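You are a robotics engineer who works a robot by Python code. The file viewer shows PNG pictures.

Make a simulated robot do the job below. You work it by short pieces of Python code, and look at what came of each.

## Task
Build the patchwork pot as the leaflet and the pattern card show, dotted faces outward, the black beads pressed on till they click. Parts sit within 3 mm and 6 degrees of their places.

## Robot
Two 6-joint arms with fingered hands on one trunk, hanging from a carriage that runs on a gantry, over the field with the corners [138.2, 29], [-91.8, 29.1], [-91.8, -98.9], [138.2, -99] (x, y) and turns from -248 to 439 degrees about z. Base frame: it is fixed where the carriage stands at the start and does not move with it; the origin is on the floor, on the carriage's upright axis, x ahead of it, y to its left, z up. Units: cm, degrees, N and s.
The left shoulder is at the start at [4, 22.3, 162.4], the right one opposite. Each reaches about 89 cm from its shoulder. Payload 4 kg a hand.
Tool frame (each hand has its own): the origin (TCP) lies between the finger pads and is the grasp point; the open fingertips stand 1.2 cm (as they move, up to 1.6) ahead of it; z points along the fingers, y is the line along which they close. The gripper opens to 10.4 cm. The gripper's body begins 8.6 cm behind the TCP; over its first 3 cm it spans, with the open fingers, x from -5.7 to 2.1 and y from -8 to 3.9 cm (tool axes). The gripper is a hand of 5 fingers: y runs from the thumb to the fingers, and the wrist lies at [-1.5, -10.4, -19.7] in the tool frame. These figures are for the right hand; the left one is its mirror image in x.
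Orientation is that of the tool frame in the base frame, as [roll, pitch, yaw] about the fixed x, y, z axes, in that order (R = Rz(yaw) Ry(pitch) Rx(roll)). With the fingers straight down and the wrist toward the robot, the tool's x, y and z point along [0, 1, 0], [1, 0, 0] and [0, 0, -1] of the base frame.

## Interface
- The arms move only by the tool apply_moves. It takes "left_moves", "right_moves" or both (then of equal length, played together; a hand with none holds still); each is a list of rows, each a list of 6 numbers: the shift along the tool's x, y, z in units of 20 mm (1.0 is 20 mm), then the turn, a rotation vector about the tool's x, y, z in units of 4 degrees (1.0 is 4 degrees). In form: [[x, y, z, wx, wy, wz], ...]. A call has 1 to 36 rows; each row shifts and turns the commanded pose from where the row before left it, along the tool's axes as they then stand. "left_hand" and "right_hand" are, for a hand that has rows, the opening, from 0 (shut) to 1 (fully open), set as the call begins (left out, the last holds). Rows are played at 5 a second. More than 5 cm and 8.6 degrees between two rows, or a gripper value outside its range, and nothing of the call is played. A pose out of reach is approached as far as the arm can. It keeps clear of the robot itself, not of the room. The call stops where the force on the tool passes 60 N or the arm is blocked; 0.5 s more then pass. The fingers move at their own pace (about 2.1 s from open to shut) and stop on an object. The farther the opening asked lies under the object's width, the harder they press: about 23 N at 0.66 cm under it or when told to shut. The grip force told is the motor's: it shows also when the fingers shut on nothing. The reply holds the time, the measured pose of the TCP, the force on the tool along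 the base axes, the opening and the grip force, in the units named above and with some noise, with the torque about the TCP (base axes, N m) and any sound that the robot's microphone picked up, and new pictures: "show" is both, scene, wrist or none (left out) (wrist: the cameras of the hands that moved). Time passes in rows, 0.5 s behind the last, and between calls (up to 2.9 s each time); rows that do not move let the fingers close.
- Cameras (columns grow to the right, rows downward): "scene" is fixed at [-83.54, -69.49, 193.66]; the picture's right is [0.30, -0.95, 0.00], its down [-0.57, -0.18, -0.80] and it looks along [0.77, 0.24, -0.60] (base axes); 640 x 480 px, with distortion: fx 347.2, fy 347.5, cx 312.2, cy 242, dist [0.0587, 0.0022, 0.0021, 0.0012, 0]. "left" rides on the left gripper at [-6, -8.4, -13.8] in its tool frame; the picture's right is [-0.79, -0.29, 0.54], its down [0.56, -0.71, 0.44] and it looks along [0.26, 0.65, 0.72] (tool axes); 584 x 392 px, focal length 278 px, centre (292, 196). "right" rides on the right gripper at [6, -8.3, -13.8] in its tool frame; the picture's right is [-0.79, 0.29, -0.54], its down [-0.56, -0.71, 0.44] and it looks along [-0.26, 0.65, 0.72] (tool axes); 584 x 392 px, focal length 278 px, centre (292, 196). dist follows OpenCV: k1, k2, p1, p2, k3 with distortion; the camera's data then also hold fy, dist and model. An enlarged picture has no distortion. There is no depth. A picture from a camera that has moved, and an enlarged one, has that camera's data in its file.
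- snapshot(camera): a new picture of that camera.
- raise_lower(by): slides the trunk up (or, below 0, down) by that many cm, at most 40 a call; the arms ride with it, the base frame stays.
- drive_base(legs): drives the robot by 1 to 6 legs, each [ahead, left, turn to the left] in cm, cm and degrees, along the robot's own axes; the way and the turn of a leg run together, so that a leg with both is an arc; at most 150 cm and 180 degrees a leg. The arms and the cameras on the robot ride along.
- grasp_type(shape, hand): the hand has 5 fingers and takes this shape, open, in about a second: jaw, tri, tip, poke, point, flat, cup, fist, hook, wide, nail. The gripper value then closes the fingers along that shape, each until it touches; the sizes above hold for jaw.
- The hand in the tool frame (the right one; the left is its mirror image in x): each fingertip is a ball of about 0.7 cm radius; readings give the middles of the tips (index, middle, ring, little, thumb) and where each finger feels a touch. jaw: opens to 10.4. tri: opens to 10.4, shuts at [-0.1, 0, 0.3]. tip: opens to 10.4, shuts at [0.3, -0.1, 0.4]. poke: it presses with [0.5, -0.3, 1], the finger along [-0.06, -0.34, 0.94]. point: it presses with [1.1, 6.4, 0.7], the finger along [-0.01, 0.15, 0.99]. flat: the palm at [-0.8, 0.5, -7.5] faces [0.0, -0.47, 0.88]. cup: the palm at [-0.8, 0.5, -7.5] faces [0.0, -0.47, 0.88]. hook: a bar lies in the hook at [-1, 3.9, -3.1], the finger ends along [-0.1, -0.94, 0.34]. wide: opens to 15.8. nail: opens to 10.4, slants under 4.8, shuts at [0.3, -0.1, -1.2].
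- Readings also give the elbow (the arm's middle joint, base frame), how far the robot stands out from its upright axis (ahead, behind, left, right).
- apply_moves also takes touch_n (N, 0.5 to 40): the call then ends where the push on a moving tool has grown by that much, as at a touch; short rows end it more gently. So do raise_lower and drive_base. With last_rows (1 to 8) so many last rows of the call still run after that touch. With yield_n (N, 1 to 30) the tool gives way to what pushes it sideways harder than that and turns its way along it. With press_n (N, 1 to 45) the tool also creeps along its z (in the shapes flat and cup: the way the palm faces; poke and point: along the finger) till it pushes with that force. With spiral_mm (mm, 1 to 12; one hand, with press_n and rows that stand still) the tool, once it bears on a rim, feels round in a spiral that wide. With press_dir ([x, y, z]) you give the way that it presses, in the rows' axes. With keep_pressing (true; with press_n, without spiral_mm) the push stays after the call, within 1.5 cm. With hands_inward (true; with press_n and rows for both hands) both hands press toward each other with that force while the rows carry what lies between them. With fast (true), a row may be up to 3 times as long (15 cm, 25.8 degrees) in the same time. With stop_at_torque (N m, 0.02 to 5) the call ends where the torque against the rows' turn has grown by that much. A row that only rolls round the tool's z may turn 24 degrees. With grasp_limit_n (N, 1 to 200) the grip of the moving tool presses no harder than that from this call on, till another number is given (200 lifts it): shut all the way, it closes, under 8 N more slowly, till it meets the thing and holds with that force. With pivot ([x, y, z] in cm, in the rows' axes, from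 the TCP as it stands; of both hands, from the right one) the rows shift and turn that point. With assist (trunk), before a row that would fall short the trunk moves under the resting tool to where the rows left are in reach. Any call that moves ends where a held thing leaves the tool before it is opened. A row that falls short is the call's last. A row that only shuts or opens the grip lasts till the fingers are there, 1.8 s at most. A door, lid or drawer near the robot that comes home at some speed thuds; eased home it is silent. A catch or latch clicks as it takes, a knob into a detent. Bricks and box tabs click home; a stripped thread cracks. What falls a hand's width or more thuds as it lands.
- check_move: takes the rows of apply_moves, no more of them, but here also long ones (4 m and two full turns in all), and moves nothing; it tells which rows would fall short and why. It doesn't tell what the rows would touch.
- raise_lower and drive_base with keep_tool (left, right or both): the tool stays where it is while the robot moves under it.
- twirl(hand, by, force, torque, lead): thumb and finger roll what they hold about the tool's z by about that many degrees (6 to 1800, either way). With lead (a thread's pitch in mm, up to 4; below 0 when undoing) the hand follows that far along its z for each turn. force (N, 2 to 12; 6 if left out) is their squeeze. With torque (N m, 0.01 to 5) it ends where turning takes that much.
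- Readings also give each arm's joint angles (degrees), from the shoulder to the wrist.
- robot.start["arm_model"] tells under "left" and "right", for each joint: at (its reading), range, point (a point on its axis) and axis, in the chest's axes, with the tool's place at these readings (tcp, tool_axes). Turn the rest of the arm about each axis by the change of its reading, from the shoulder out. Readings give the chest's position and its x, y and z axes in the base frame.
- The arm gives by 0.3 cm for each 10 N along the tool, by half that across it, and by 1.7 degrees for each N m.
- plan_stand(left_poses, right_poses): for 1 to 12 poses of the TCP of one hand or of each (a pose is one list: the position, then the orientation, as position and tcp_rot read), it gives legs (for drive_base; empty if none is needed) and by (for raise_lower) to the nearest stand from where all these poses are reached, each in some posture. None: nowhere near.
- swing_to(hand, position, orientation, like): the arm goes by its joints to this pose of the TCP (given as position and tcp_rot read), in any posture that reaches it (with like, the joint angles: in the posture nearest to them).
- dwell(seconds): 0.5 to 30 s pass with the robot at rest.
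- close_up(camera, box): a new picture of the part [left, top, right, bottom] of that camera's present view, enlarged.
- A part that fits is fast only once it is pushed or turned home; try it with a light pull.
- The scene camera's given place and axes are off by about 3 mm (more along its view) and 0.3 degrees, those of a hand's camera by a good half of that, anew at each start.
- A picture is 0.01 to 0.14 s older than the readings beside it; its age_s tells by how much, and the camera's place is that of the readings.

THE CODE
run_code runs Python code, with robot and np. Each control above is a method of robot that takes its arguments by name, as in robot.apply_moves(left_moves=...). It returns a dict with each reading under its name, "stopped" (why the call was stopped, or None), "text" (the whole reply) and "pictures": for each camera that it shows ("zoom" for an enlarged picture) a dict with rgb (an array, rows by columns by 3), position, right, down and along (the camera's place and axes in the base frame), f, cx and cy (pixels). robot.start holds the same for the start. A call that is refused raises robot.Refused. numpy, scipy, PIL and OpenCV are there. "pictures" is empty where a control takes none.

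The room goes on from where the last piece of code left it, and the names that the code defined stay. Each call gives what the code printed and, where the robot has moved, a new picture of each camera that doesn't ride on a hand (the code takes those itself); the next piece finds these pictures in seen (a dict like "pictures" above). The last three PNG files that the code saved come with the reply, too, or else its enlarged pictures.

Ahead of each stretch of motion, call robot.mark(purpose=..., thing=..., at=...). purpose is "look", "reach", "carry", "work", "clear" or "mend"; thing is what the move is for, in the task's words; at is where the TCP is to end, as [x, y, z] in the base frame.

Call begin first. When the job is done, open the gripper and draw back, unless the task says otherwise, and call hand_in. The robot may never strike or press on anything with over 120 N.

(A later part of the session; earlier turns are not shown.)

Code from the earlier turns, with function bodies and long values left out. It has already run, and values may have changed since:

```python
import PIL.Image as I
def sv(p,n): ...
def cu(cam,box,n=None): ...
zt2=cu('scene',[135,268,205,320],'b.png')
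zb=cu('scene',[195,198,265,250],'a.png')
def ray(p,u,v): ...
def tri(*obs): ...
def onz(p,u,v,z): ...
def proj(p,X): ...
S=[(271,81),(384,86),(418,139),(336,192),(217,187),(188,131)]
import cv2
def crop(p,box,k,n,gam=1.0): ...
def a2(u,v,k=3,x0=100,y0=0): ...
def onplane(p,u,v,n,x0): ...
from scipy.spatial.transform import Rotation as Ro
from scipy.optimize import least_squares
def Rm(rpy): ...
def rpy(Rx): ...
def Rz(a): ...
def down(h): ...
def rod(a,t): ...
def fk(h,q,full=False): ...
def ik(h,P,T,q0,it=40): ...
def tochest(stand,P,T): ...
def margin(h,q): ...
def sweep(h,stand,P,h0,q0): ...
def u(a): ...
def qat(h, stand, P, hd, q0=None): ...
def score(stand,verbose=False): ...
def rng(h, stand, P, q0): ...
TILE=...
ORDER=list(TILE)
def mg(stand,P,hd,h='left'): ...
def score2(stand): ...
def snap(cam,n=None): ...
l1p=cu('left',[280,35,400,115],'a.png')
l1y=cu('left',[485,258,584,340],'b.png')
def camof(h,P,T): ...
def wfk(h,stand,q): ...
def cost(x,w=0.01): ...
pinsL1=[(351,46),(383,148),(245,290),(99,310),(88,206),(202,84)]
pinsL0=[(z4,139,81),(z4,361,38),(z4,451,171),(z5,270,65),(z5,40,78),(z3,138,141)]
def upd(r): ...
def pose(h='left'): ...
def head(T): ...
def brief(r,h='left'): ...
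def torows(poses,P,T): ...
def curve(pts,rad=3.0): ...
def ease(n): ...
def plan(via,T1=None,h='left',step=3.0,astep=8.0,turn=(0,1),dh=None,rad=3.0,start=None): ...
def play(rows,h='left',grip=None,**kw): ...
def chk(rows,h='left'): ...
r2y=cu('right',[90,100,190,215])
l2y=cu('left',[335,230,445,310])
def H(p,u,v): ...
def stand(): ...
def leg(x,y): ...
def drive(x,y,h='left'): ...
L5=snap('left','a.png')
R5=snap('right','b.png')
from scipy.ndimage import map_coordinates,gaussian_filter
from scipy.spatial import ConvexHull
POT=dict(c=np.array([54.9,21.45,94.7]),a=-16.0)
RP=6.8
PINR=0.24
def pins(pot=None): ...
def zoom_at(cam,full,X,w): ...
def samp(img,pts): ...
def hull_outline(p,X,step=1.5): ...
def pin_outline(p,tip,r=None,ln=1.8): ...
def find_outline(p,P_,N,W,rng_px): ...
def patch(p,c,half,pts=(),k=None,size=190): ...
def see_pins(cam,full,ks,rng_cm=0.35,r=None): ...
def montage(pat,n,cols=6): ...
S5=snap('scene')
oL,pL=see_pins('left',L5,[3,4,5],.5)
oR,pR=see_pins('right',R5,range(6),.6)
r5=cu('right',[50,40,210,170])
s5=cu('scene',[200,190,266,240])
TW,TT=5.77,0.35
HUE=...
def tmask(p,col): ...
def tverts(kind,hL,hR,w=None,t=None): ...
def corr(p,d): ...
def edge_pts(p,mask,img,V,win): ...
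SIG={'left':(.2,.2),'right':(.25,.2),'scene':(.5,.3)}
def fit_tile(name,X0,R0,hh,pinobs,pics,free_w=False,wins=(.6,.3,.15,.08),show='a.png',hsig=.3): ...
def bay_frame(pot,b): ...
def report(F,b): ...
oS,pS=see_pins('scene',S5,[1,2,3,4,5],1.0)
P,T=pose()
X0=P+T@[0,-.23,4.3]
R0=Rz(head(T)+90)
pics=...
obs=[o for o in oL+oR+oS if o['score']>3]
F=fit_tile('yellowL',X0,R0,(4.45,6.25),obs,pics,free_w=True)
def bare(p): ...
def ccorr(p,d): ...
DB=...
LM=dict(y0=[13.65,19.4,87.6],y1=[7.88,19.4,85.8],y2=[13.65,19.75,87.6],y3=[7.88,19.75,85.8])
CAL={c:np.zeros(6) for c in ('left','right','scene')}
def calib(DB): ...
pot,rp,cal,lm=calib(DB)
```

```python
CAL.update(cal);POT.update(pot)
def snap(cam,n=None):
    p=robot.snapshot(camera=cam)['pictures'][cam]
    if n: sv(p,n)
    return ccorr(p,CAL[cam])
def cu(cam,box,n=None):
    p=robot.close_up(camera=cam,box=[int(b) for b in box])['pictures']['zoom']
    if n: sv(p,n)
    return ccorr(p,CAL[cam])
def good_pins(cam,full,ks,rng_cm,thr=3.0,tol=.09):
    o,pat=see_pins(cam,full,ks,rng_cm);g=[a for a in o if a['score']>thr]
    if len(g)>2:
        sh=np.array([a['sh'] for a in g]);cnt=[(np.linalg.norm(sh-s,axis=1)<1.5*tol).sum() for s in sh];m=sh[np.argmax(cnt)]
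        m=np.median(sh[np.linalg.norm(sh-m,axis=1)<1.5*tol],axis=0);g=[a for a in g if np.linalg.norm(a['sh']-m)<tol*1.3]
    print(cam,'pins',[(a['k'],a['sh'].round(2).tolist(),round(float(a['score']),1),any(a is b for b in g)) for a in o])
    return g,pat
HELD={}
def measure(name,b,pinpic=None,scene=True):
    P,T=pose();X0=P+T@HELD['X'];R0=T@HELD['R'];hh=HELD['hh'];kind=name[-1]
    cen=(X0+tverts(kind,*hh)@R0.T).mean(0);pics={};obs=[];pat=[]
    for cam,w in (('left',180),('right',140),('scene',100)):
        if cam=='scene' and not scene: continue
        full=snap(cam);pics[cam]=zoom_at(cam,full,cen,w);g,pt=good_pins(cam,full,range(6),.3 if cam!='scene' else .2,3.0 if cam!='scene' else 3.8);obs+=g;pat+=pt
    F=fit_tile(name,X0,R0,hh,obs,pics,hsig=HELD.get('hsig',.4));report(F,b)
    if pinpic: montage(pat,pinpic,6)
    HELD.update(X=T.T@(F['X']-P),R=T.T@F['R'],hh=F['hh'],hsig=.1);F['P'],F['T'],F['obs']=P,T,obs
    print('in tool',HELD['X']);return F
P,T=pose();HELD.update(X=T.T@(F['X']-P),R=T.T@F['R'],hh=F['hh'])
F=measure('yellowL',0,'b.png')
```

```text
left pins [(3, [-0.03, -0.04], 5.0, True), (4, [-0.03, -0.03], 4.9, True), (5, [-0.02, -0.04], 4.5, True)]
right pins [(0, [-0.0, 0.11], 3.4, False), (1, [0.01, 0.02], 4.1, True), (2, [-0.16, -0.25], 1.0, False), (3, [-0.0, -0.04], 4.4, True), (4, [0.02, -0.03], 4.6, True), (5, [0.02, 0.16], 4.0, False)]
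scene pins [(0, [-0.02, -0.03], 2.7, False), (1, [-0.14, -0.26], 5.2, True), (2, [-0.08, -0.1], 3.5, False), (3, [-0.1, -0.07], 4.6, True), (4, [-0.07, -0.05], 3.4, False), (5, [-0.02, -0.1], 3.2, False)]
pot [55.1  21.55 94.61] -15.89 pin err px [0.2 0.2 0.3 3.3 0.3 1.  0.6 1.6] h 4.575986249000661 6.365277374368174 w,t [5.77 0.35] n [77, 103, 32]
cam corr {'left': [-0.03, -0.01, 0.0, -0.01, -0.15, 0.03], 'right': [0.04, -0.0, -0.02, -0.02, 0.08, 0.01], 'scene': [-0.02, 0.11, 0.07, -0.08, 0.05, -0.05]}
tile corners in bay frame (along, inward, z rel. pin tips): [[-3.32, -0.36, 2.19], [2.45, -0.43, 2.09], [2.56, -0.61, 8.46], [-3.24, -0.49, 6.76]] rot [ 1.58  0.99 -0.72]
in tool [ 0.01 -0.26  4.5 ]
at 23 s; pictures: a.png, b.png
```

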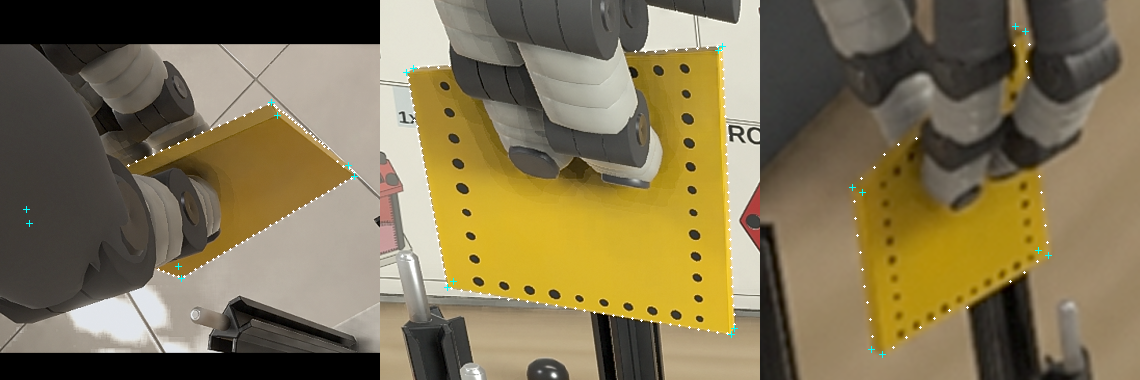

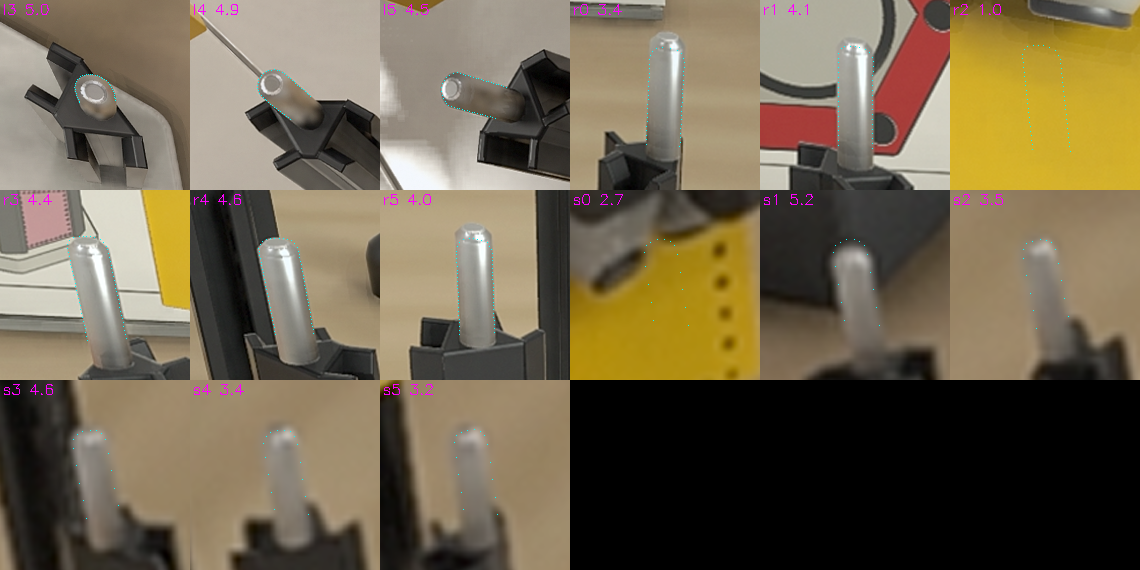

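```python
def tile_target(F,b,zbot,off=(0,0)):
    # TCP pose that puts the tile upright in bay b with its lowest corner at zbot (rel. pin tips)
    O,Rb=bay_frame(F['pot'],b);low=tverts(F['kind'],*F['hh'])[:,2].min()
    X=O+Rb@[off[0],off[1],zbot-low];T=Rb@HELD['R'].T;return X-T@HELD['X'],T
P1,T1=tile_target(F,0,0.5);P2,_=tile_target(F,0,-1.55);print(P1,P2,rpy(T1))
rows=plan([P1],T1,step=1.0)+plan([P2],T1,step=0.8,start=(P1,T1))
r=play(rows,touch_n=3)
F=measure('yellowL',0)
R6=snap('right');crop(cu('right',[40,30,220,190]),[0,0,584,392],2,'b.png');crop(cu('left',[250,210,430,340]),[0,0,584,392],2,'c.png')
```

```text
[53.36 15.69 99.61] [53.36 15.69 97.56] [178.52  -0.79 -15.57]
t 25.6 stopped None P [53.07, 15.67, 97.51] rot [178.5, -0.7, -15.5] F [0.5, 0.4, -0.3] Tq [-0.02, 0.0, -0.01] w 0.01 gF 11.9 q [-13.0, 13.1, 0.0, 106.5, 51.0, -99.2, -97.7]
    {'left_touch': [[-0.62, -0.04, 0.4], [0.96, 0.0, 0.34], None, None, [0.04, -0.43, 0.33]], "left joints allow a turn about the tool's z of": [20.0, -110.0]}
left pins [(3, [0.08, -0.07], 4.2, True), (4, [0.04, -0.08], 4.9, True), (5, [0.3, 0.06], 2.9, False)]
right pins [(0, [-0.01, 0.02], 3.6, True), (1, [-0.0, 0.08], 4.2, True), (2, [0.18, -0.31], 1.8, False), (3, [-0.01, -0.04], 4.5, True), (4, [0.01, -0.02], 5.2, True), (5, [0.01, 0.04], 4.0, True)]
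scene pins [(0, [0.26, -0.07], 2.8, False), (1, [-0.14, -0.26], 5.2, False), (2, [-0.08, -0.1], 3.6, False), (3, [-0.1, -0.07], 4.5, True), (4, [-0.03, -0.05], 4.2, True), (5, [-0.08, 0.1], 4.5, False)]
pot [55.02 21.6  94.64] -15.83 pin err px [0.1 0.2 0.3 3.  0.6 0.5 1.7 0.5 0.6] h 4.562930531974012 6.389157540737661 w,t [5.77 0.35] n [77, 101, 33]
cam corr {'left': [0.03, -0.01, -0.04, -0.06, -0.05, -0.07], 'right': [-0.08, 0.01, 0.08, -0.04, -0.24, 0.07], 'scene': [0.14, 0.01, -0.14, 0.02, 0.02, 0.0]}
tile corners in bay frame (along, inward, z rel. pin tips): [[-2.95, -0.1, -1.5], [2.82, -0.04, -1.47], [2.79, -0.03, 4.92], [-2.97, -0.09, 3.07]] rot [-0.14 -0.29  0.57]
in tool [ 0.14 -0.31  4.34]
at 26 s; pictures: scene, a.png, b.png, c.png
```

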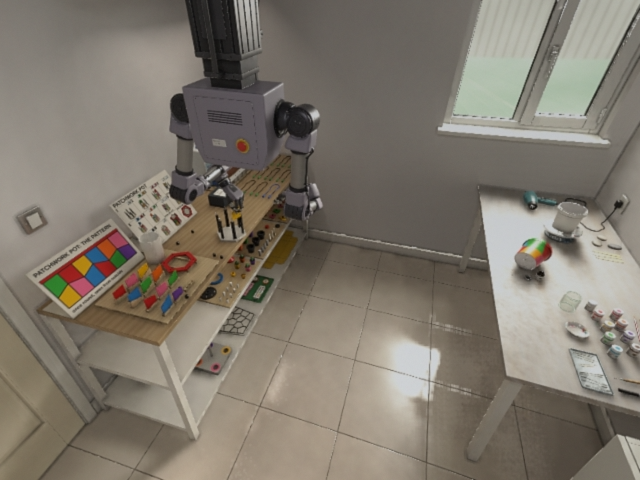

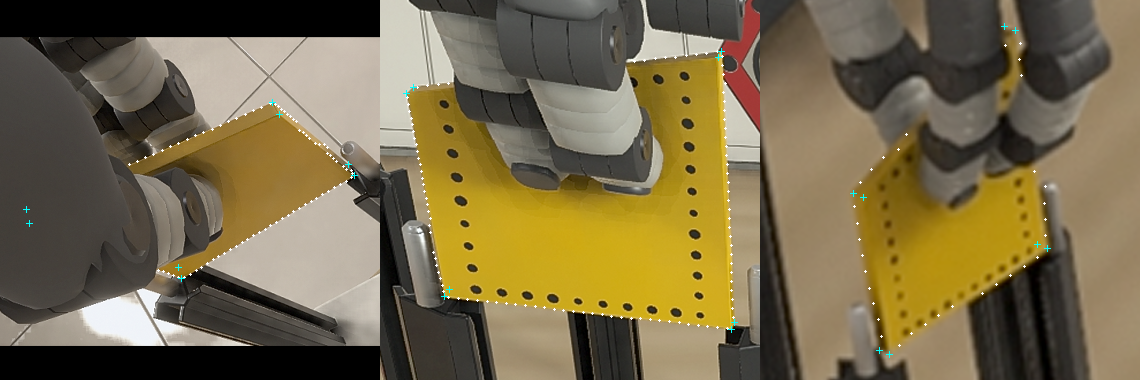

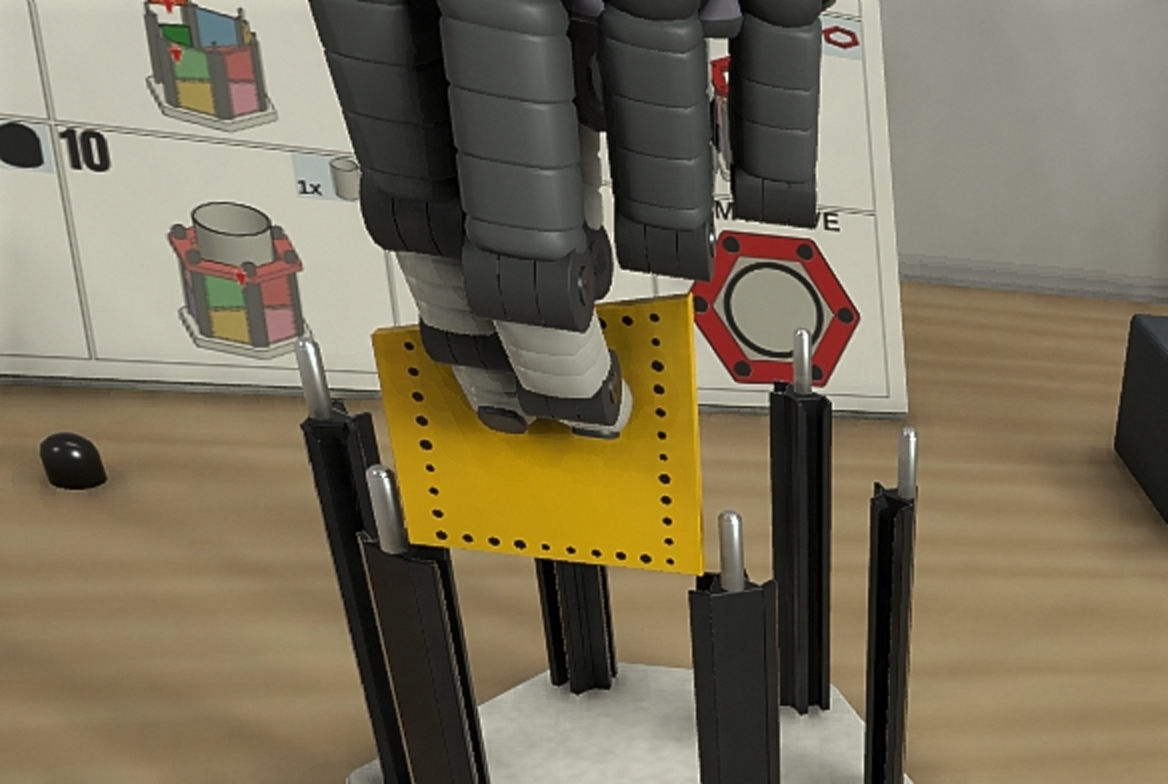

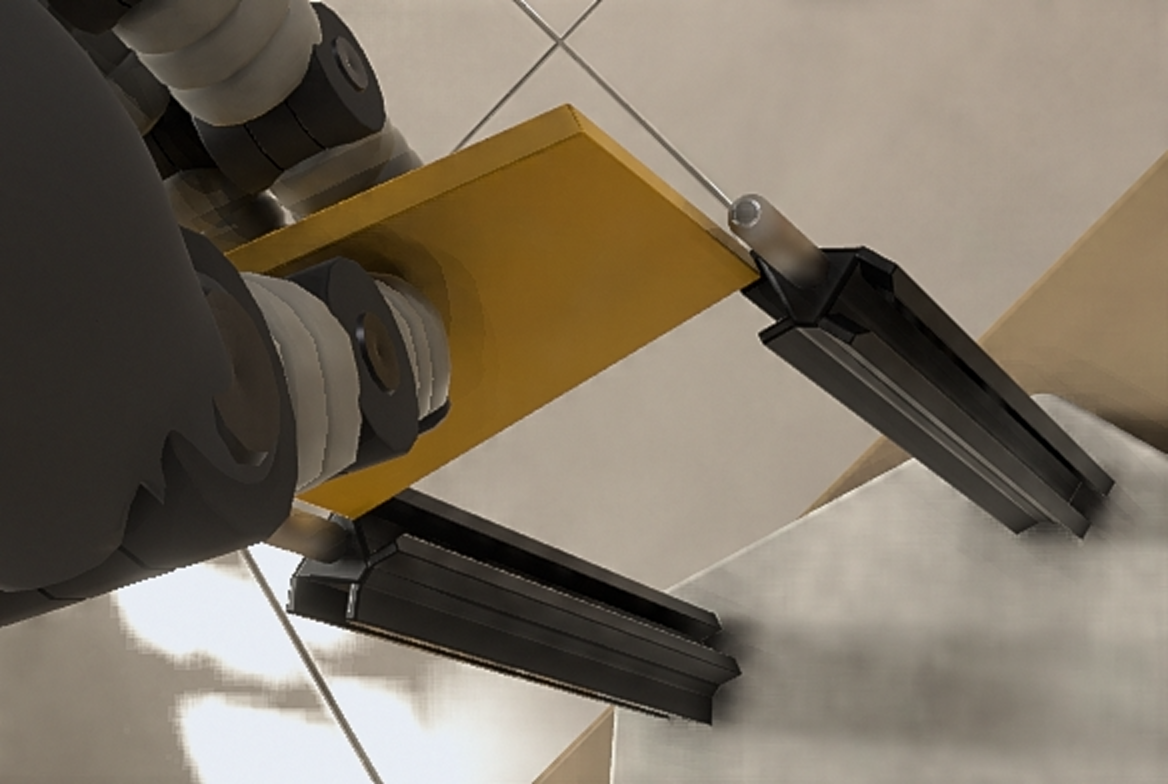

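```python
def rel_target(F,b,zbot,off=(0,0)):
    return tile_target(F,b,zbot,off)
P1,T1=tile_target(F,0,-1.7);P2,_=tile_target(F,0,-8.2);print(P1,P2)
rows=plan([P1],T1,step=1.0)+plan([P2],T1,step=0.6,start=(P1,T1))
r=play(rows,touch_n=3)
crop(cu('right',[40,60,220,230]),[0,0,584,392],2,'b.png');crop(cu('scene',[200,195,266,245]),[0,0,640,480],1.5,'c.png')
```

```text
[53.17 15.71 97.29] [53.17 15.71 90.79]
t 27.0 stopped stopped in row 4 (left hand): the force on the tool changed by as much as was asked; the commanded pose now lies on the row's line, as far along as the tool got P [53.41, 15.67, 96.9] rot [178.5, -0.8, -16.0] F [0.0, 0.1, 0.5] Tq [0.01, -0.02, -0.01] w 0.03 gF 11.6 q [-12.4, 12.7, 0.0, 105.0, 50.4, -99.1, -98.9]
    {'left_touch': [[-0.61, 0.04, 0.35], [1.02, 0.03, 0.33], None, None, [-0.06, -0.41, 0.26]], "left joints allow a turn about the tool's z of": [20.0, -110.0], 'stopped in row 4 (left hand)': "the force on the tool changed by as much as was asked; the commanded pose now lies on the row's line, as far along as the tool got"}
at 27 s; pictures: scene, b.png, c.png
```

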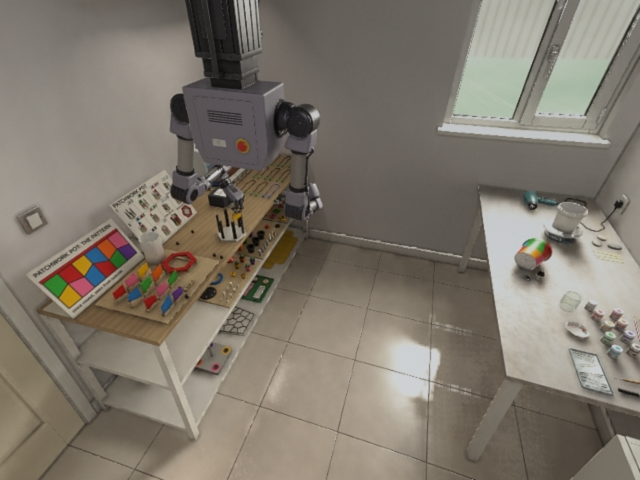

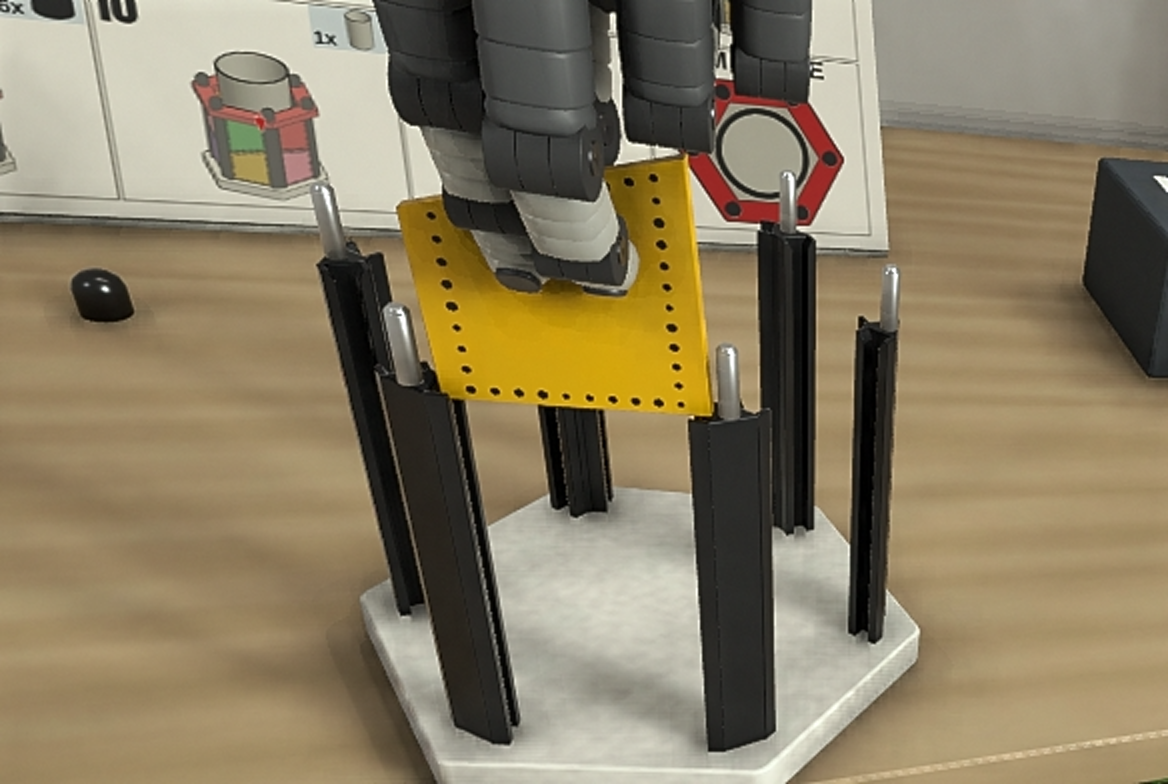

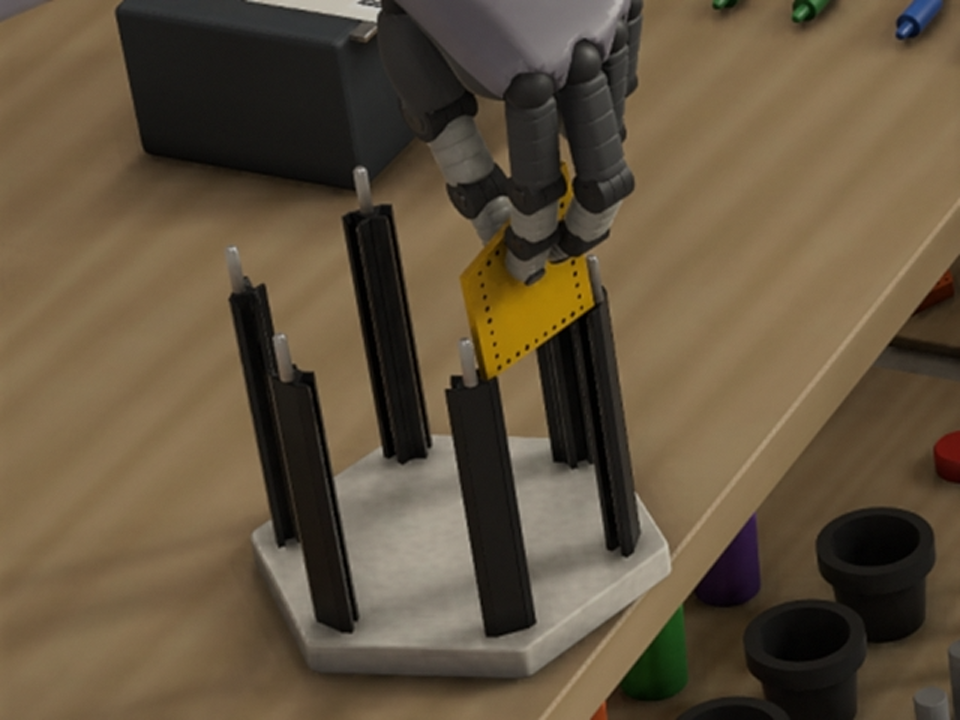

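```python
F=measure('yellowL',0)
fr=snap('right');O,Rb=bay_frame(F['pot'],0)
def zoomshow(cam,full,X,w,n,k=2,gam=.7,half=(146,98)):
    p=zoom_at(cam,full,X,w);crop(p,[0,0,p['rgb'].shape[1],p['rgb'].shape[0]],k,n,gam);return p
pa=zoomshow('right',fr,O+Rb@[3,0,-1.5],40,'b.png',1.5);pb=zoomshow('left',snap('left'),O+Rb@[3,0,-2],60,'c.png',1.5)
```

```text
left pins [(3, [-0.16, -0.19], 4.5, True), (4, [-0.14, -0.09], 4.9, True), (5, [0.29, 0.22], 2.0, False)]
right pins [(0, [0.06, 0.03], 3.5, True), (1, [-0.03, 0.09], 4.2, True), (2, [-0.07, 0.04], 2.3, False), (3, [-0.02, -0.03], 4.2, True), (4, [0.13, 0.05], 5.0, True), (5, [0.15, 0.11], 4.4, True)]
scene pins [(0, [0.26, 0.05], 2.0, False), (1, [-0.12, -0.24], 5.2, False), (2, [-0.0, -0.03], 3.7, False), (3, [0.07, -0.07], 4.4, True), (4, [0.18, -0.07], 4.2, True), (5, [0.07, 0.07], 4.1, False)]
pot [55.06 21.48 94.62] -15.4 pin err px [0.2 0.1 1.5 2.1 4.9 5.7 6.2 0.2 1.1] h 4.564690642528981 6.37878224668026 w,t [5.77 0.35] n [75, 103, 34]
cam corr {'left': [-0.02, 0.03, 0.02, -0.06, -0.14, -0.17], 'right': [0.03, -0.03, -0.04, 0.11, -0.08, 0.11], 'scene': [0.01, -0.05, -0.03, -0.06, -0.03, 0.04]}
tile corners in bay frame (along, inward, z rel. pin tips): [[-2.65, 0.1, -2.12], [3.11, 0.08, -1.81], [2.76, 0.06, 4.56], [-2.9, 0.08, 2.44]] rot [ 0.26 -3.13 -0.13]
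in tool [ 0.21 -0.28  4.24]
at 27 s; pictures: a.png, b.png, c.png
```

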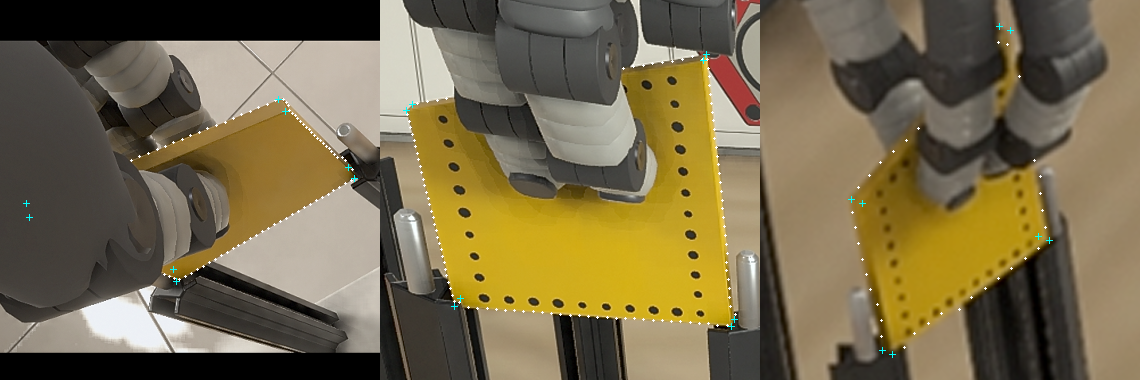

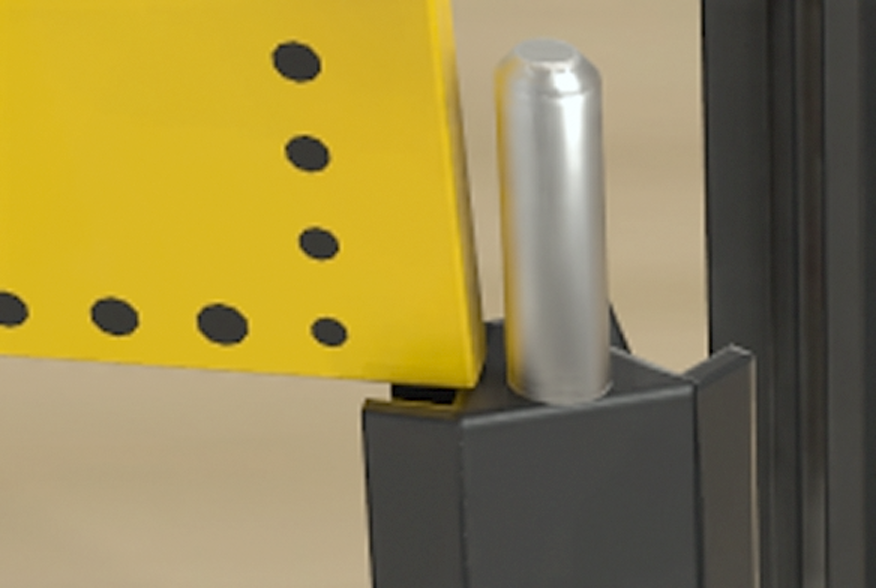

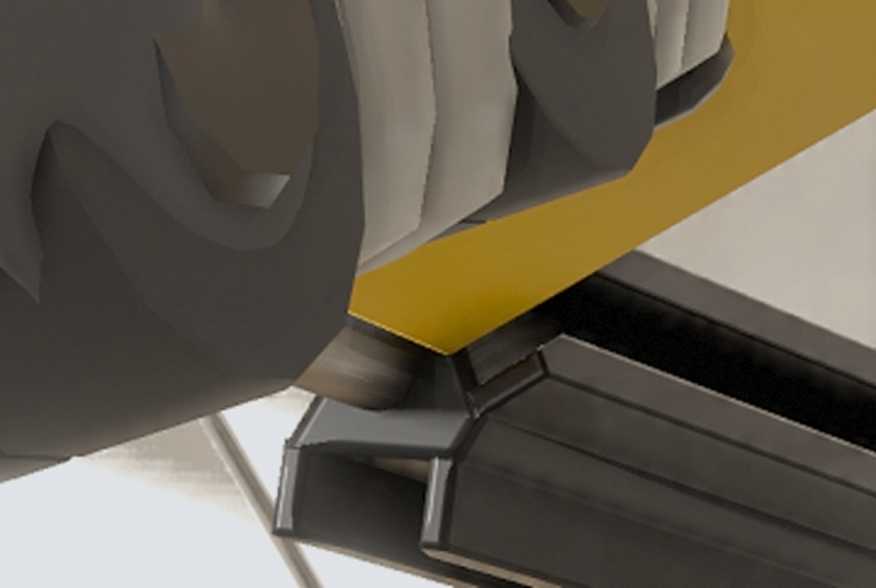

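```python
def pin_res(o,pc,X):
    uv=proj(pc,np.array([X,X-[0,0,1]]));a=uv[1]-uv[0];a/=np.linalg.norm(a);e=uv[0]-o['uv']
    return np.array([(e[0]*a[1]-e[1]*a[0])/.5,(e@a)/(.8 if o['cam']=='left' else 2.5)])
def robust(r,c=1.5): return np.sign(r)*c*np.sqrt(np.log1p(r*r/c/c))
SIG={'left':(.1,.12),'right':(.1,.15),'scene':(.3,.2)}
ZP=94.6
def fit_tile(name,X0,R0,hh,pinobs,pics,wins=(.6,.3,.15,.08),show='a.png',hsig=.3):
    col,kind=name[:-1],name[-1];cams=list(pics)
    masks={c:tmask(pics[c],col) for c in cams};imgs={c:gaussian_filter(np.asarray(pics[c]['rgb']).astype(float),(.7,.7,0)) for c in cams}
    br={c:bare(pics[c]) for c in cams}
    def un(x):
        pot=dict(c=POT['c']+x[:3],a=POT['a']+x[3]);Rt=Ro.from_rotvec(np.radians(x[7:10])).as_matrix()@R0
        V=X0+x[4:7]+tverts(kind,hh[0]+x[10],hh[1]+x[11])@Rt.T
        return pot,Rt,V,{c:x[12+6*i:18+6*i] for i,c in enumerate(cams)}
    def res(x,E,cp,ce):
        pot,Rt,V,dc=un(x);pp=pins(pot);r=[robust(pin_res(o,corr(o['p'],dc[o['cam']]),pp[o['k']]),cp) for o in pinobs]
        for c in cams:
            e=E[c]
            if len(e):
                uv=proj(corr(br[c],dc[c]),V);a=uv[e[:,0].astype(int)];d=uv[e[:,1].astype(int)]-a;d/=np.linalg.norm(d,axis=1)[:,None]
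                r.append(robust(((e[:,2]-a[:,0])*d[:,1]-(e[:,3]-a[:,1])*d[:,0]),ce)*.8)
        pri=[x[:2]/.5,[(pot['c'][2]-ZP)/.05],[x[3]/2],x[4:7]/.6,x[7:10]/5,x[10:12]/hsig]
        for c in cams: pri+=[dc[c][:3]/SIG[c][0],dc[c][3:]/SIG[c][1]]
        return np.concatenate(r+pri)
    x=np.zeros(12+6*len(cams));x=least_squares(res,x,args=({c:np.zeros((0,4)) for c in cams},10,1),max_nfev=30).x
    for w,cp,ce in zip(wins,(6,4,2,2),(4,2,1,1)):
        pot,Rt,V,dc=un(x);E={}
        for c in cams:
            pc=corr(br[c],dc[c]);s=pc['f']/((V.mean(0)-pc['position'])@pc['along']);E[c]=edge_pts(pc,masks[c],imgs[c],V,max(2,w*s))
        x=least_squares(res,x,args=(E,cp,ce),max_nfev=40).x
    pot,Rt,V,dc=un(x);pat=[]
    for c in cams:
        pc=corr(br[c],dc[c]);uv=proj(pc,V);cen=(uv.max(0)+uv.min(0))/2;half=(uv.max(0)-uv.min(0)).max()*.7
        a=patch(pics[c],cen,half,size=440);k=440/(2*half)
        for e in E[c]: cv2.circle(a,tuple(np.round((e[2:]-cen+half)*k).astype(int).tolist()),1,(255,255,255),-1)
        for q in np.r_[uv,proj(pc,pins(pot))]: cv2.drawMarker(a,tuple(np.round((q-cen+half)*k).astype(int).tolist()),(0,255,255),cv2.MARKER_CROSS,7,1)
        pat.append(a)
    if show: montage(pat,show,len(pat))
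    print('pot',pot['c'],round(pot['a'],2),'pin res',[(o['cam'][0]+str(o['k']),pin_res(o,corr(o['p'],dc[o['cam']]),pins(pot)[o['k']]).round(1).tolist()) for o in pinobs],'h',np.array(hh)+x[10:12],'n',[len(E[c]) for c in cams])
    print('cam corr',{c:dc[c].round(2).tolist() for c in cams})
    return dict(pot=pot,X=X0+x[4:7],R=Rt,V=V,hh=(hh[0]+x[10],hh[1]+x[11]),dc=dc,kind=kind)
def good_pins(cam,full,ks,rng_cm,thr=3.2):
    o,pat=see_pins(cam,full,ks,rng_cm);g=[a for a in o if a['score']>thr and np.abs(a['sh']).max()<rng_cm*.97]
    if len(g)>2:
        sh=np.array([a['sh'] for a in g]);m=np.median(sh,axis=0);g=[a for a in g if np.linalg.norm(a['sh']-m)<.2]
    print(cam,'pins',[(a['k'],a['sh'].round(2).tolist(),round(float(a['score']),1),'' if any(a is b for b in g) else 'X') for a in o])
    return g,pat
def measure(name,b,pinpic=None,rng=.38):
    P,T=pose();X0=P+T@HELD['X'];R0=T@HELD['R'];hh=HELD['hh'];kind=name[-1]
    cen=(X0+tverts(kind,*hh)@R0.T).mean(0);pics={};obs=[];pat=[]
    for cam,w in (('left',190),('right',150)):
        full=snap(cam);pics[cam]=zoom_at(cam,full,cen,w);g,pt=good_pins(cam,full,range(6),rng);obs+=g;pat+=pt
    F=fit_tile(name,X0,R0,hh,obs,pics,hsig=HELD.get('hsig',.4));report(F,b)
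    if pinpic: montage(pat,pinpic,6)
    HELD.update(X=T.T@(F['X']-P),R=T.T@F['R'],hh=F['hh'],hsig=.1);F['P'],F['T'],F['obs']=P,T,obs;POT.update(F['pot'])
    print('in tool',HELD['X']);return F
F=measure('yellowL',0)
```

```text
left pins [(3, [-0.16, -0.19], 4.5, ''), (4, [-0.14, -0.09], 5.0, ''), (5, [0.37, 0.24], 2.2, 'X')]
right pins [(0, [0.06, 0.03], 3.6, ''), (1, [-0.03, 0.09], 4.2, ''), (2, [-0.07, 0.04], 2.3, 'X'), (3, [-0.02, -0.03], 4.3, ''), (4, [0.13, 0.05], 5.0, ''), (5, [0.15, 0.11], 4.4, '')]
pot [55.1  21.51 94.59] -15.15 pin res [('l3', [0.1, -0.0]), ('l4', [-0.6, -0.0]), ('r0', [-0.1, -0.2]), ('r1', [0.3, -1.0]), ('r3', [0.0, 2.5]), ('r4', [-0.8, 0.7]), ('r5', [-0.1, -1.4])] h [4.58 6.39] n [75, 101]
cam corr {'left': [0.03, 0.02, 0.0, 0.01, -0.05, 0.03], 'right': [-0.03, -0.02, 0.03, 0.01, -0.05, 0.0]}
tile corners in bay frame (along, inward, z rel. pin tips): [[-2.73, 0.1, -2.12], [3.03, 0.09, -1.81], [2.68, 0.08, 4.56], [-2.98, 0.09, 2.45]] rot [ 0.06 -3.09 -0.13]
in tool [ 0.19 -0.32  4.27]
at 27 s; pictures: a.png
```

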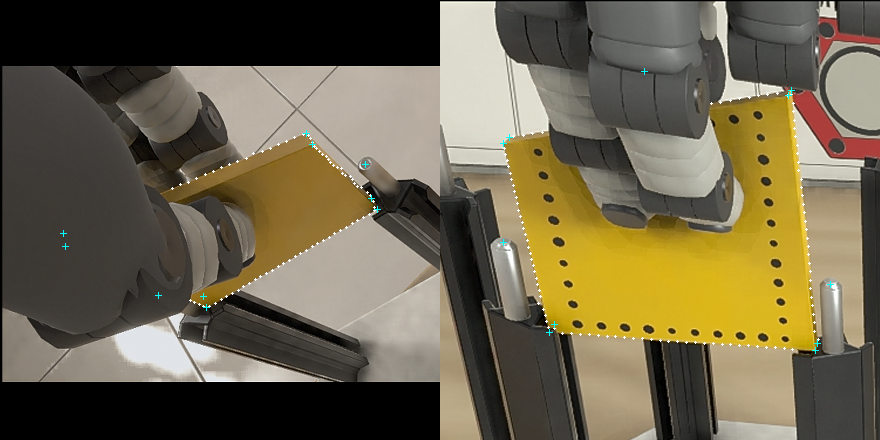

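```python
def tpose(F,b,a,inw,zlow,tilt=0.):
    # TCP pose: tile tilted about its normal; (a,inw) = offset of the bottom edge's middle, zlow = height of lowest corner
    O,Rb=bay_frame(F['pot'],b);Rt=Ro.from_rotvec([0,np.radians(tilt),0]).as_matrix()
    V=tverts(F['kind'],*F['hh'])@Rt.T;M=(V[:4]+V[4:])/2;mid=(M[0]+M[1])/2
    X=O+Rb@[a-mid[0],inw,zlow-M[:2,2].min()];T=Rb@Rt@HELD['R'].T;return X-T@HELD['X'],T
def seq(poses,steps,start=None,astep=2.):
    P,T=start or pose();rows=[]
    for (p,t),s in zip(poses,steps):
        rv=Ro.from_matrix(T.T@t).as_rotvec();n=int(max(1,np.ceil(np.linalg.norm(p-P)/s),np.ceil(np.degrees(np.linalg.norm(rv))/astep)))
        rows+=torows([(P+(p-P)*f,T@Ro.from_rotvec(rv*f).as_matrix()) for f in np.arange(1,n+1)/n],P,T);P,T=p,t
    return rows
robot.mark(purpose='carry',thing='lower yellow tile',at=[53.3,15.7,90.6])
ps=[tpose(F,0,-.08,.03,-2.08,-3),tpose(F,0,-.04,0,-2.5,0),tpose(F,0,0,0,-8.2,0)]
r=play(seq(ps,[.15,.3,.6]),touch_n=3)
crop(cu('right',[40,60,220,230]),[0,0,584,392],2,'b.png');crop(cu('scene',[200,195,266,245]),[0,0,640,480],1.5,'c.png')
```

```text
t 31.1 stopped stopped in row 15 (left hand): the force on the tool changed by as much as was asked; the commanded pose now lies on the row's line, as far along as the tool got P [53.56, 15.59, 90.82] rot [178.4, 2.3, -16.2] F [-0.3, 0.4, 1.4] Tq [-0.01, -0.11, -0.02] w 0.01 gF 12.1 q [-7.6, 9.1, 0.0, 89.2, 45.4, -94.9, -106.3]
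    {'left_touch': [[-0.61, -0.01, 0.33], [1.02, -0.01, 0.32], [2.91, -0.02, -3.83], None, [0.04, -0.42, 0.3]], "left joints allow a turn about the tool's z of": [60.0, -120.0], 'stopped in row 15 (left hand)': "the force on the tool changed by as much as was asked; the commanded pose now lies on the row's line, as far along as the tool got"}
at 31 s; pictures: scene, b.png, c.png
```

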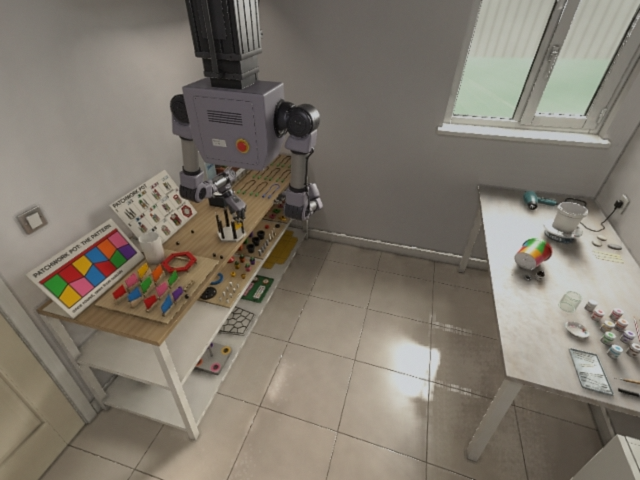

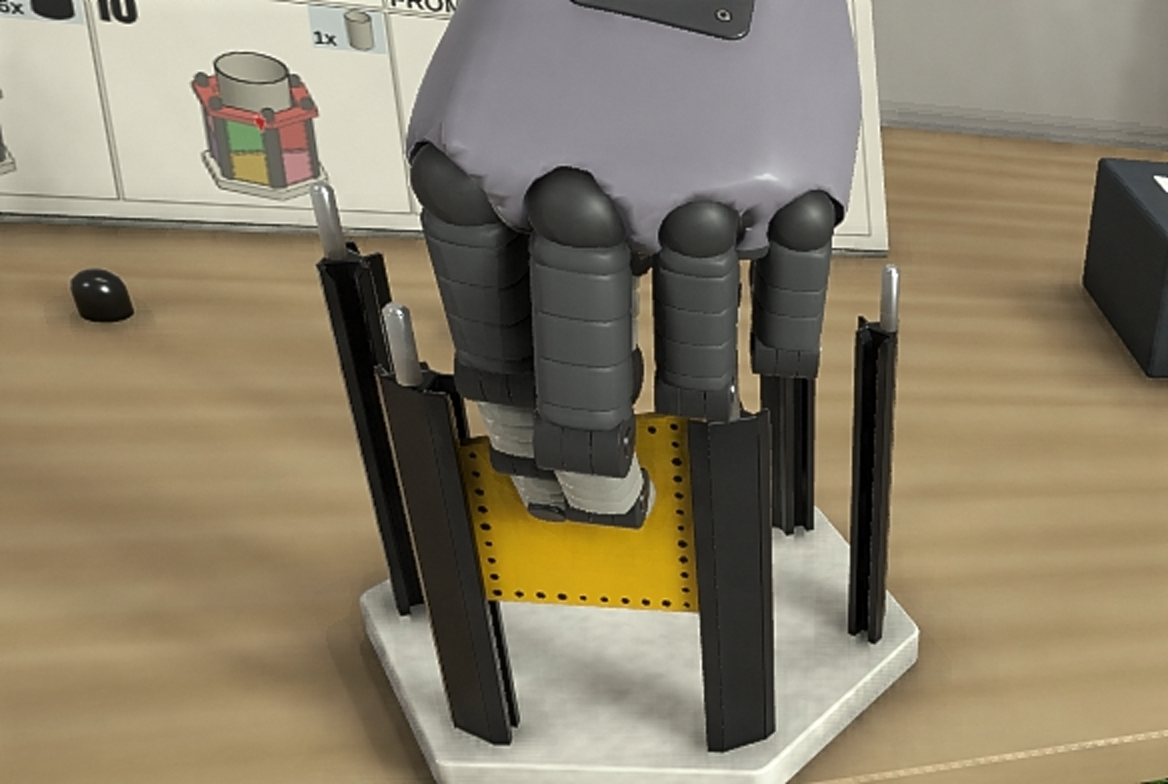

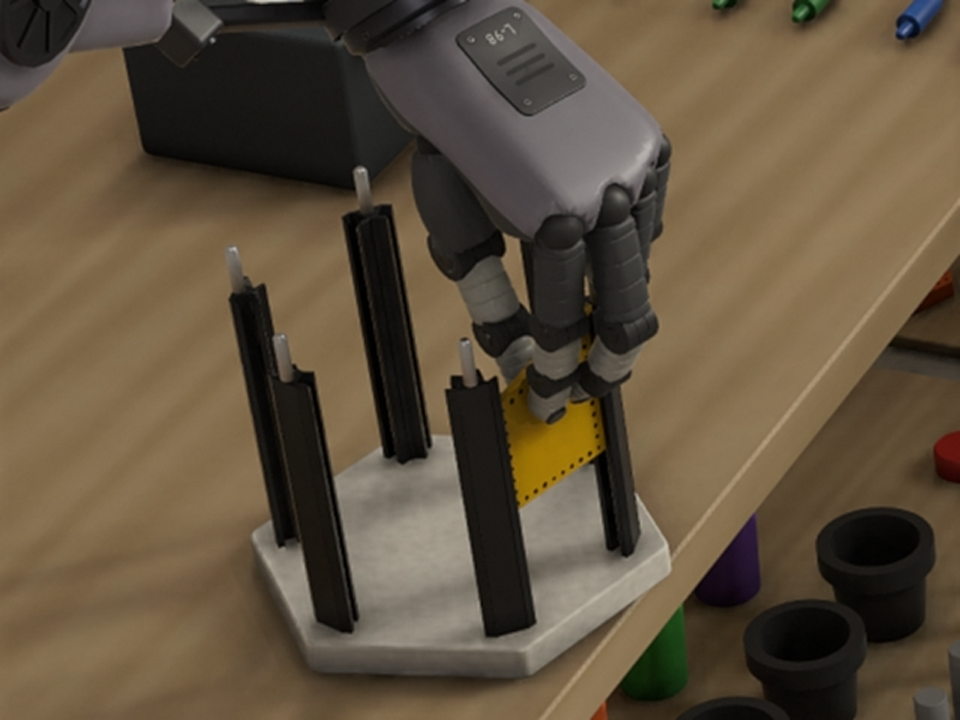

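```python
Z0=81.35;HT=10.8
LH=dict(yellowL=(4.57,6.38),pinkL=(6.3,4.89),blueL=(4.9,6.65),redL=(6.5,4.1),greenL=(4.23,5.79),purpleL=(5.67,4.51))
HH=dict(LH)
for i in range(6): HH[ORDER[2*i+1]]=tuple(HT-np.array(LH[ORDER[2*i]]))
def txy(n): c,rw=TILE[n];return np.array([10.8-7.42*(2-c),19.53+7.8*rw])
def ttop(n): return Z0+(np.mean(HH[n]) if n[-1]=='L' else max(HH[n]))
def standA(n,hd): return np.array([txy(n)[0]-20,-7.5 if hd<0 else -12.5])
def release_and_go(name,nxt,hd,dh=None,zc=98.5,op=.17):
    P,T=pose();robot.mark(purpose='clear',thing=name,at=[float(P[0]),float(P[1]),97.0])
    up=torows([(P+[0,0,.1],T)],P,T)
    r=play(up+[[0]*6]*2,grip=op);print(r.get('left_touch'),r.get('sound'))
    P,T=pose();A=standA(nxt,hd);tg=np.r_[txy(nxt),zc]+np.r_[stand()[:2]-A,0]
    robot.mark(purpose='reach',thing=NAME(nxt),at=[*map(float,txy(nxt)),float(ttop(nxt)-.9)])
    rows1=plan([P+[0,0,97.0-P[2]]],T,step=1.5)
    f,Ls=curve([P,[P[0],P[1],zc+.5],tg],2.0);t0=min(.8,(97-P[2])/Ls)
    rows=plan([[P[0],P[1],zc+.5],tg],down(hd),turn=(t0,1),rad=2.0,step=2.2,dh=dh);print(len(rows));chk(rows)
    return rows
def NAME(n): return ('lower ' if n[-1]=='L' else 'upper ')+n[:-1]+' tile'
rows=release_and_go(NAME('yellowL'),'greenU',-90)
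crop(cu('right',[40,60,220,240]),[0,0,584,392],1.5,'b.png')
```

```text
t 32.1 stopped None P [53.42, 15.57, 90.91] rot [178.5, 2.5, -15.9] F [-0.1, 0.0, -0.3] Tq [0.04, -0.05, 0.02] w 1.09 gF 0.1 q [-7.5, 9.1, 0.0, 89.3, 45.4, -95.1, -106.1]
    {'left_mean force': [0.31, -0.04, 0.45], 'left_touch': [None, None, [2.98, -0.15, -3.74], None, None], 'right_mean force': [0.17, -0.1, -0.08], "left joints allow a turn about the tool's z of": [60.0, -120.0]}
[None, None, [2.98, -0.15, -3.74], None, None] None
15
check: every row is in reach
left fingertips at the last pose, as now bent (base frame): [[45.8, 33.6, 98.2], [47.5, 33.7, 98.3], [49.2, 35.7, 104.9], [50.7, 35.9, 105.3], [46.5, 36.9, 98.3]]
at 32 s; pictures: scene, b.png
```

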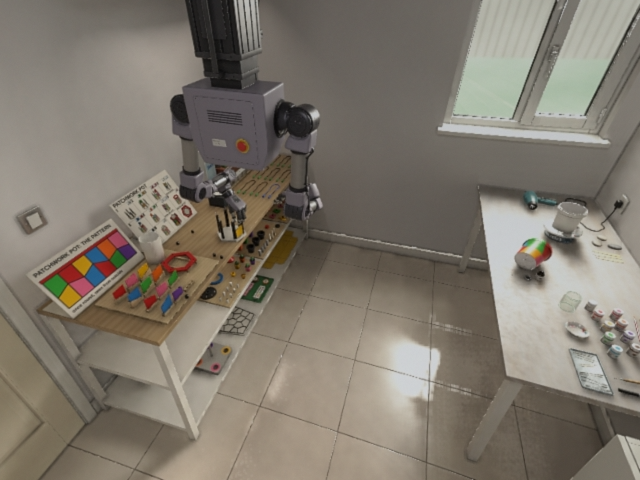

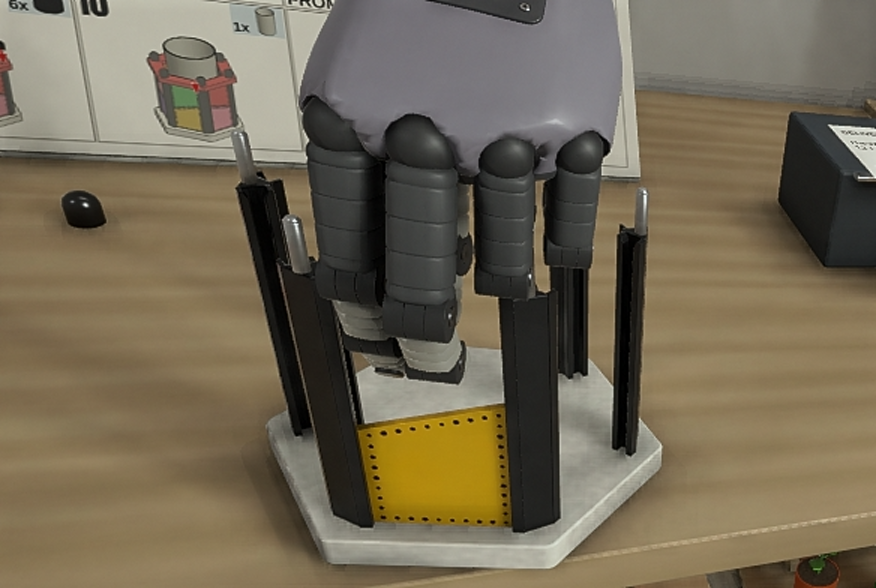

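```python
r=play(rows);r=drive(*standA('greenU',-90))
def fit_stand(name,show='a.png'):
    col,kind=name[:-1],name[-1];hh=HH[name];X0=np.r_[txy(name),Z0+(0 if kind=='L' else max(hh))];V0=tverts(kind,*hh)
    pics={}
    for cam,w in (('left',130),('right',130)):
        full=snap(cam);cen=np.r_[txy(name),ttop(name)-1];c=proj(full,cen)
        if 25<c[0]<570 and 10<c[1]<385 and (cam=='left' or True): pics[cam]=zoom_at(cam,full,cen,w)
    cams=list(pics);masks={c:tmask(pics[c],col) for c in cams};imgs={c:gaussian_filter(np.asarray(pics[c]['rgb']).astype(float),(.7,.7,0)) for c in cams};br={c:bare(pics[c]) for c in cams}
    def un(x):
        V=V0.copy();top=[2,3,6,7];V[top,2]+=x[4]*V[top,0]/2.9
        return X0+x[:3]+V@Rz(x[3]).T,{c:x[5+6*i:11+6*i] for i,c in enumerate(cams)}
    def res(x,E,ce):
        V,dc=un(x);r=[]
        for c in cams:
            e=E[c]
            if len(e):
                uv=proj(corr(br[c],dc[c]),V);a=uv[e[:,0].astype(int)];d=uv[e[:,1].astype(int)]-a;d/=np.linalg.norm(d,axis=1)[:,None]
                r.append(robust(((e[:,2]-a[:,0])*d[:,1]-(e[:,3]-a[:,1])*d[:,0]),ce)*.6)
        pri=[x[:2]/.5,[x[2]/.2,x[3]/2,x[4]/(.15 if kind=='L' else .03)]]
        for c in cams: pri+=[dc[c][:3]/(.05 if c=='left' else .15),dc[c][3:]/(.06 if c=='left' else .2)]
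        return np.concatenate(r+pri)
    x=np.zeros(5+6*len(cams))
    for w,ce in zip((.6,.3,.15,.08),(4,2,1,1)):
        V,dc=un(x);E={}
        for c in cams:
            pc=corr(br[c],dc[c]);s=pc['f']/((V.mean(0)-pc['position'])@pc['along']);e=edge_pts(pc,masks[c],imgs[c],V,max(2,w*s));uv=proj(pc,V);keep=[]
            for q in e:
                i,j=int(q[0]),int(q[1]);ti,tj=i%4>=2,j%4>=2
                keep.append((ti and tj) or ((ti or tj) and np.linalg.norm(q[2:]-uv[i if ti else j])<.55*np.linalg.norm(uv[i]-uv[j])))
            E[c]=e[np.array(keep,bool)]
        x=least_squares(res,x,args=(E,ce),max_nfev=40).x
    V,dc=un(x);pat=[]
    for c in cams:
        pc=corr(br[c],dc[c]);uv=proj(pc,V);cen=(uv.max(0)+uv.min(0))/2;half=(uv.max(0)-uv.min(0)).max()*.7
        a=patch(pics[c],cen,half,size=360);k=360/(2*half)
        for e in E[c]: cv2.circle(a,tuple(np.round((e[2:]-cen+half)*k).astype(int).tolist()),1,(255,255,255),-1)
        for q in uv: cv2.drawMarker(a,tuple(np.round((q-cen+half)*k).astype(int).tolist()),(0,255,255),cv2.MARKER_CROSS,7,1)
        pat.append(a)
    montage(pat,show,len(pat));top=V[[2,3,6,7]].mean(0)
    print(name,'top middle',top,'yaw',x[3].round(2),'dx',x[:5],'n',[len(E[c]) for c in cams])
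    return dict(top=top,yaw=x[3],X=X0+x[:3])
SF=fit_stand('greenU');snap('left','b.png');
```

```text
t 35.7 stopped None P [46.61, 34.98, 98.55] rot [179.8, -0.1, 0.0] F [0.4, 0.5, 0.8] Tq [0.02, -0.05, 0.04] w 1.96 gF 0.0 q [-33.9, 56.2, 0.0, 101.2, 92.8, -62.4, -99.5]
    {"left joints allow a turn about the tool's z of": [60.0, -50.0]}
t 38.4 stopped None P [3.02, 35.37, 98.6] rot [179.9, -0.1, -0.4] F [1.1, 0.8, 0.5] Tq [0.02, 0.0, 0.03] w 1.96 gF 0.1 q [-33.9, 56.2, 0.0, 101.2, 92.8, -62.4, -99.5]
stand [-17.29  -7.3   -0.43 155.34]
greenU top middle [ 3.26 35.06 87.73] yaw 0.1 dx [-0.12 -0.07  0.15  0.1  -0.  ] n [53, 59]
at 38 s; pictures: scene, a.png, b.png
```

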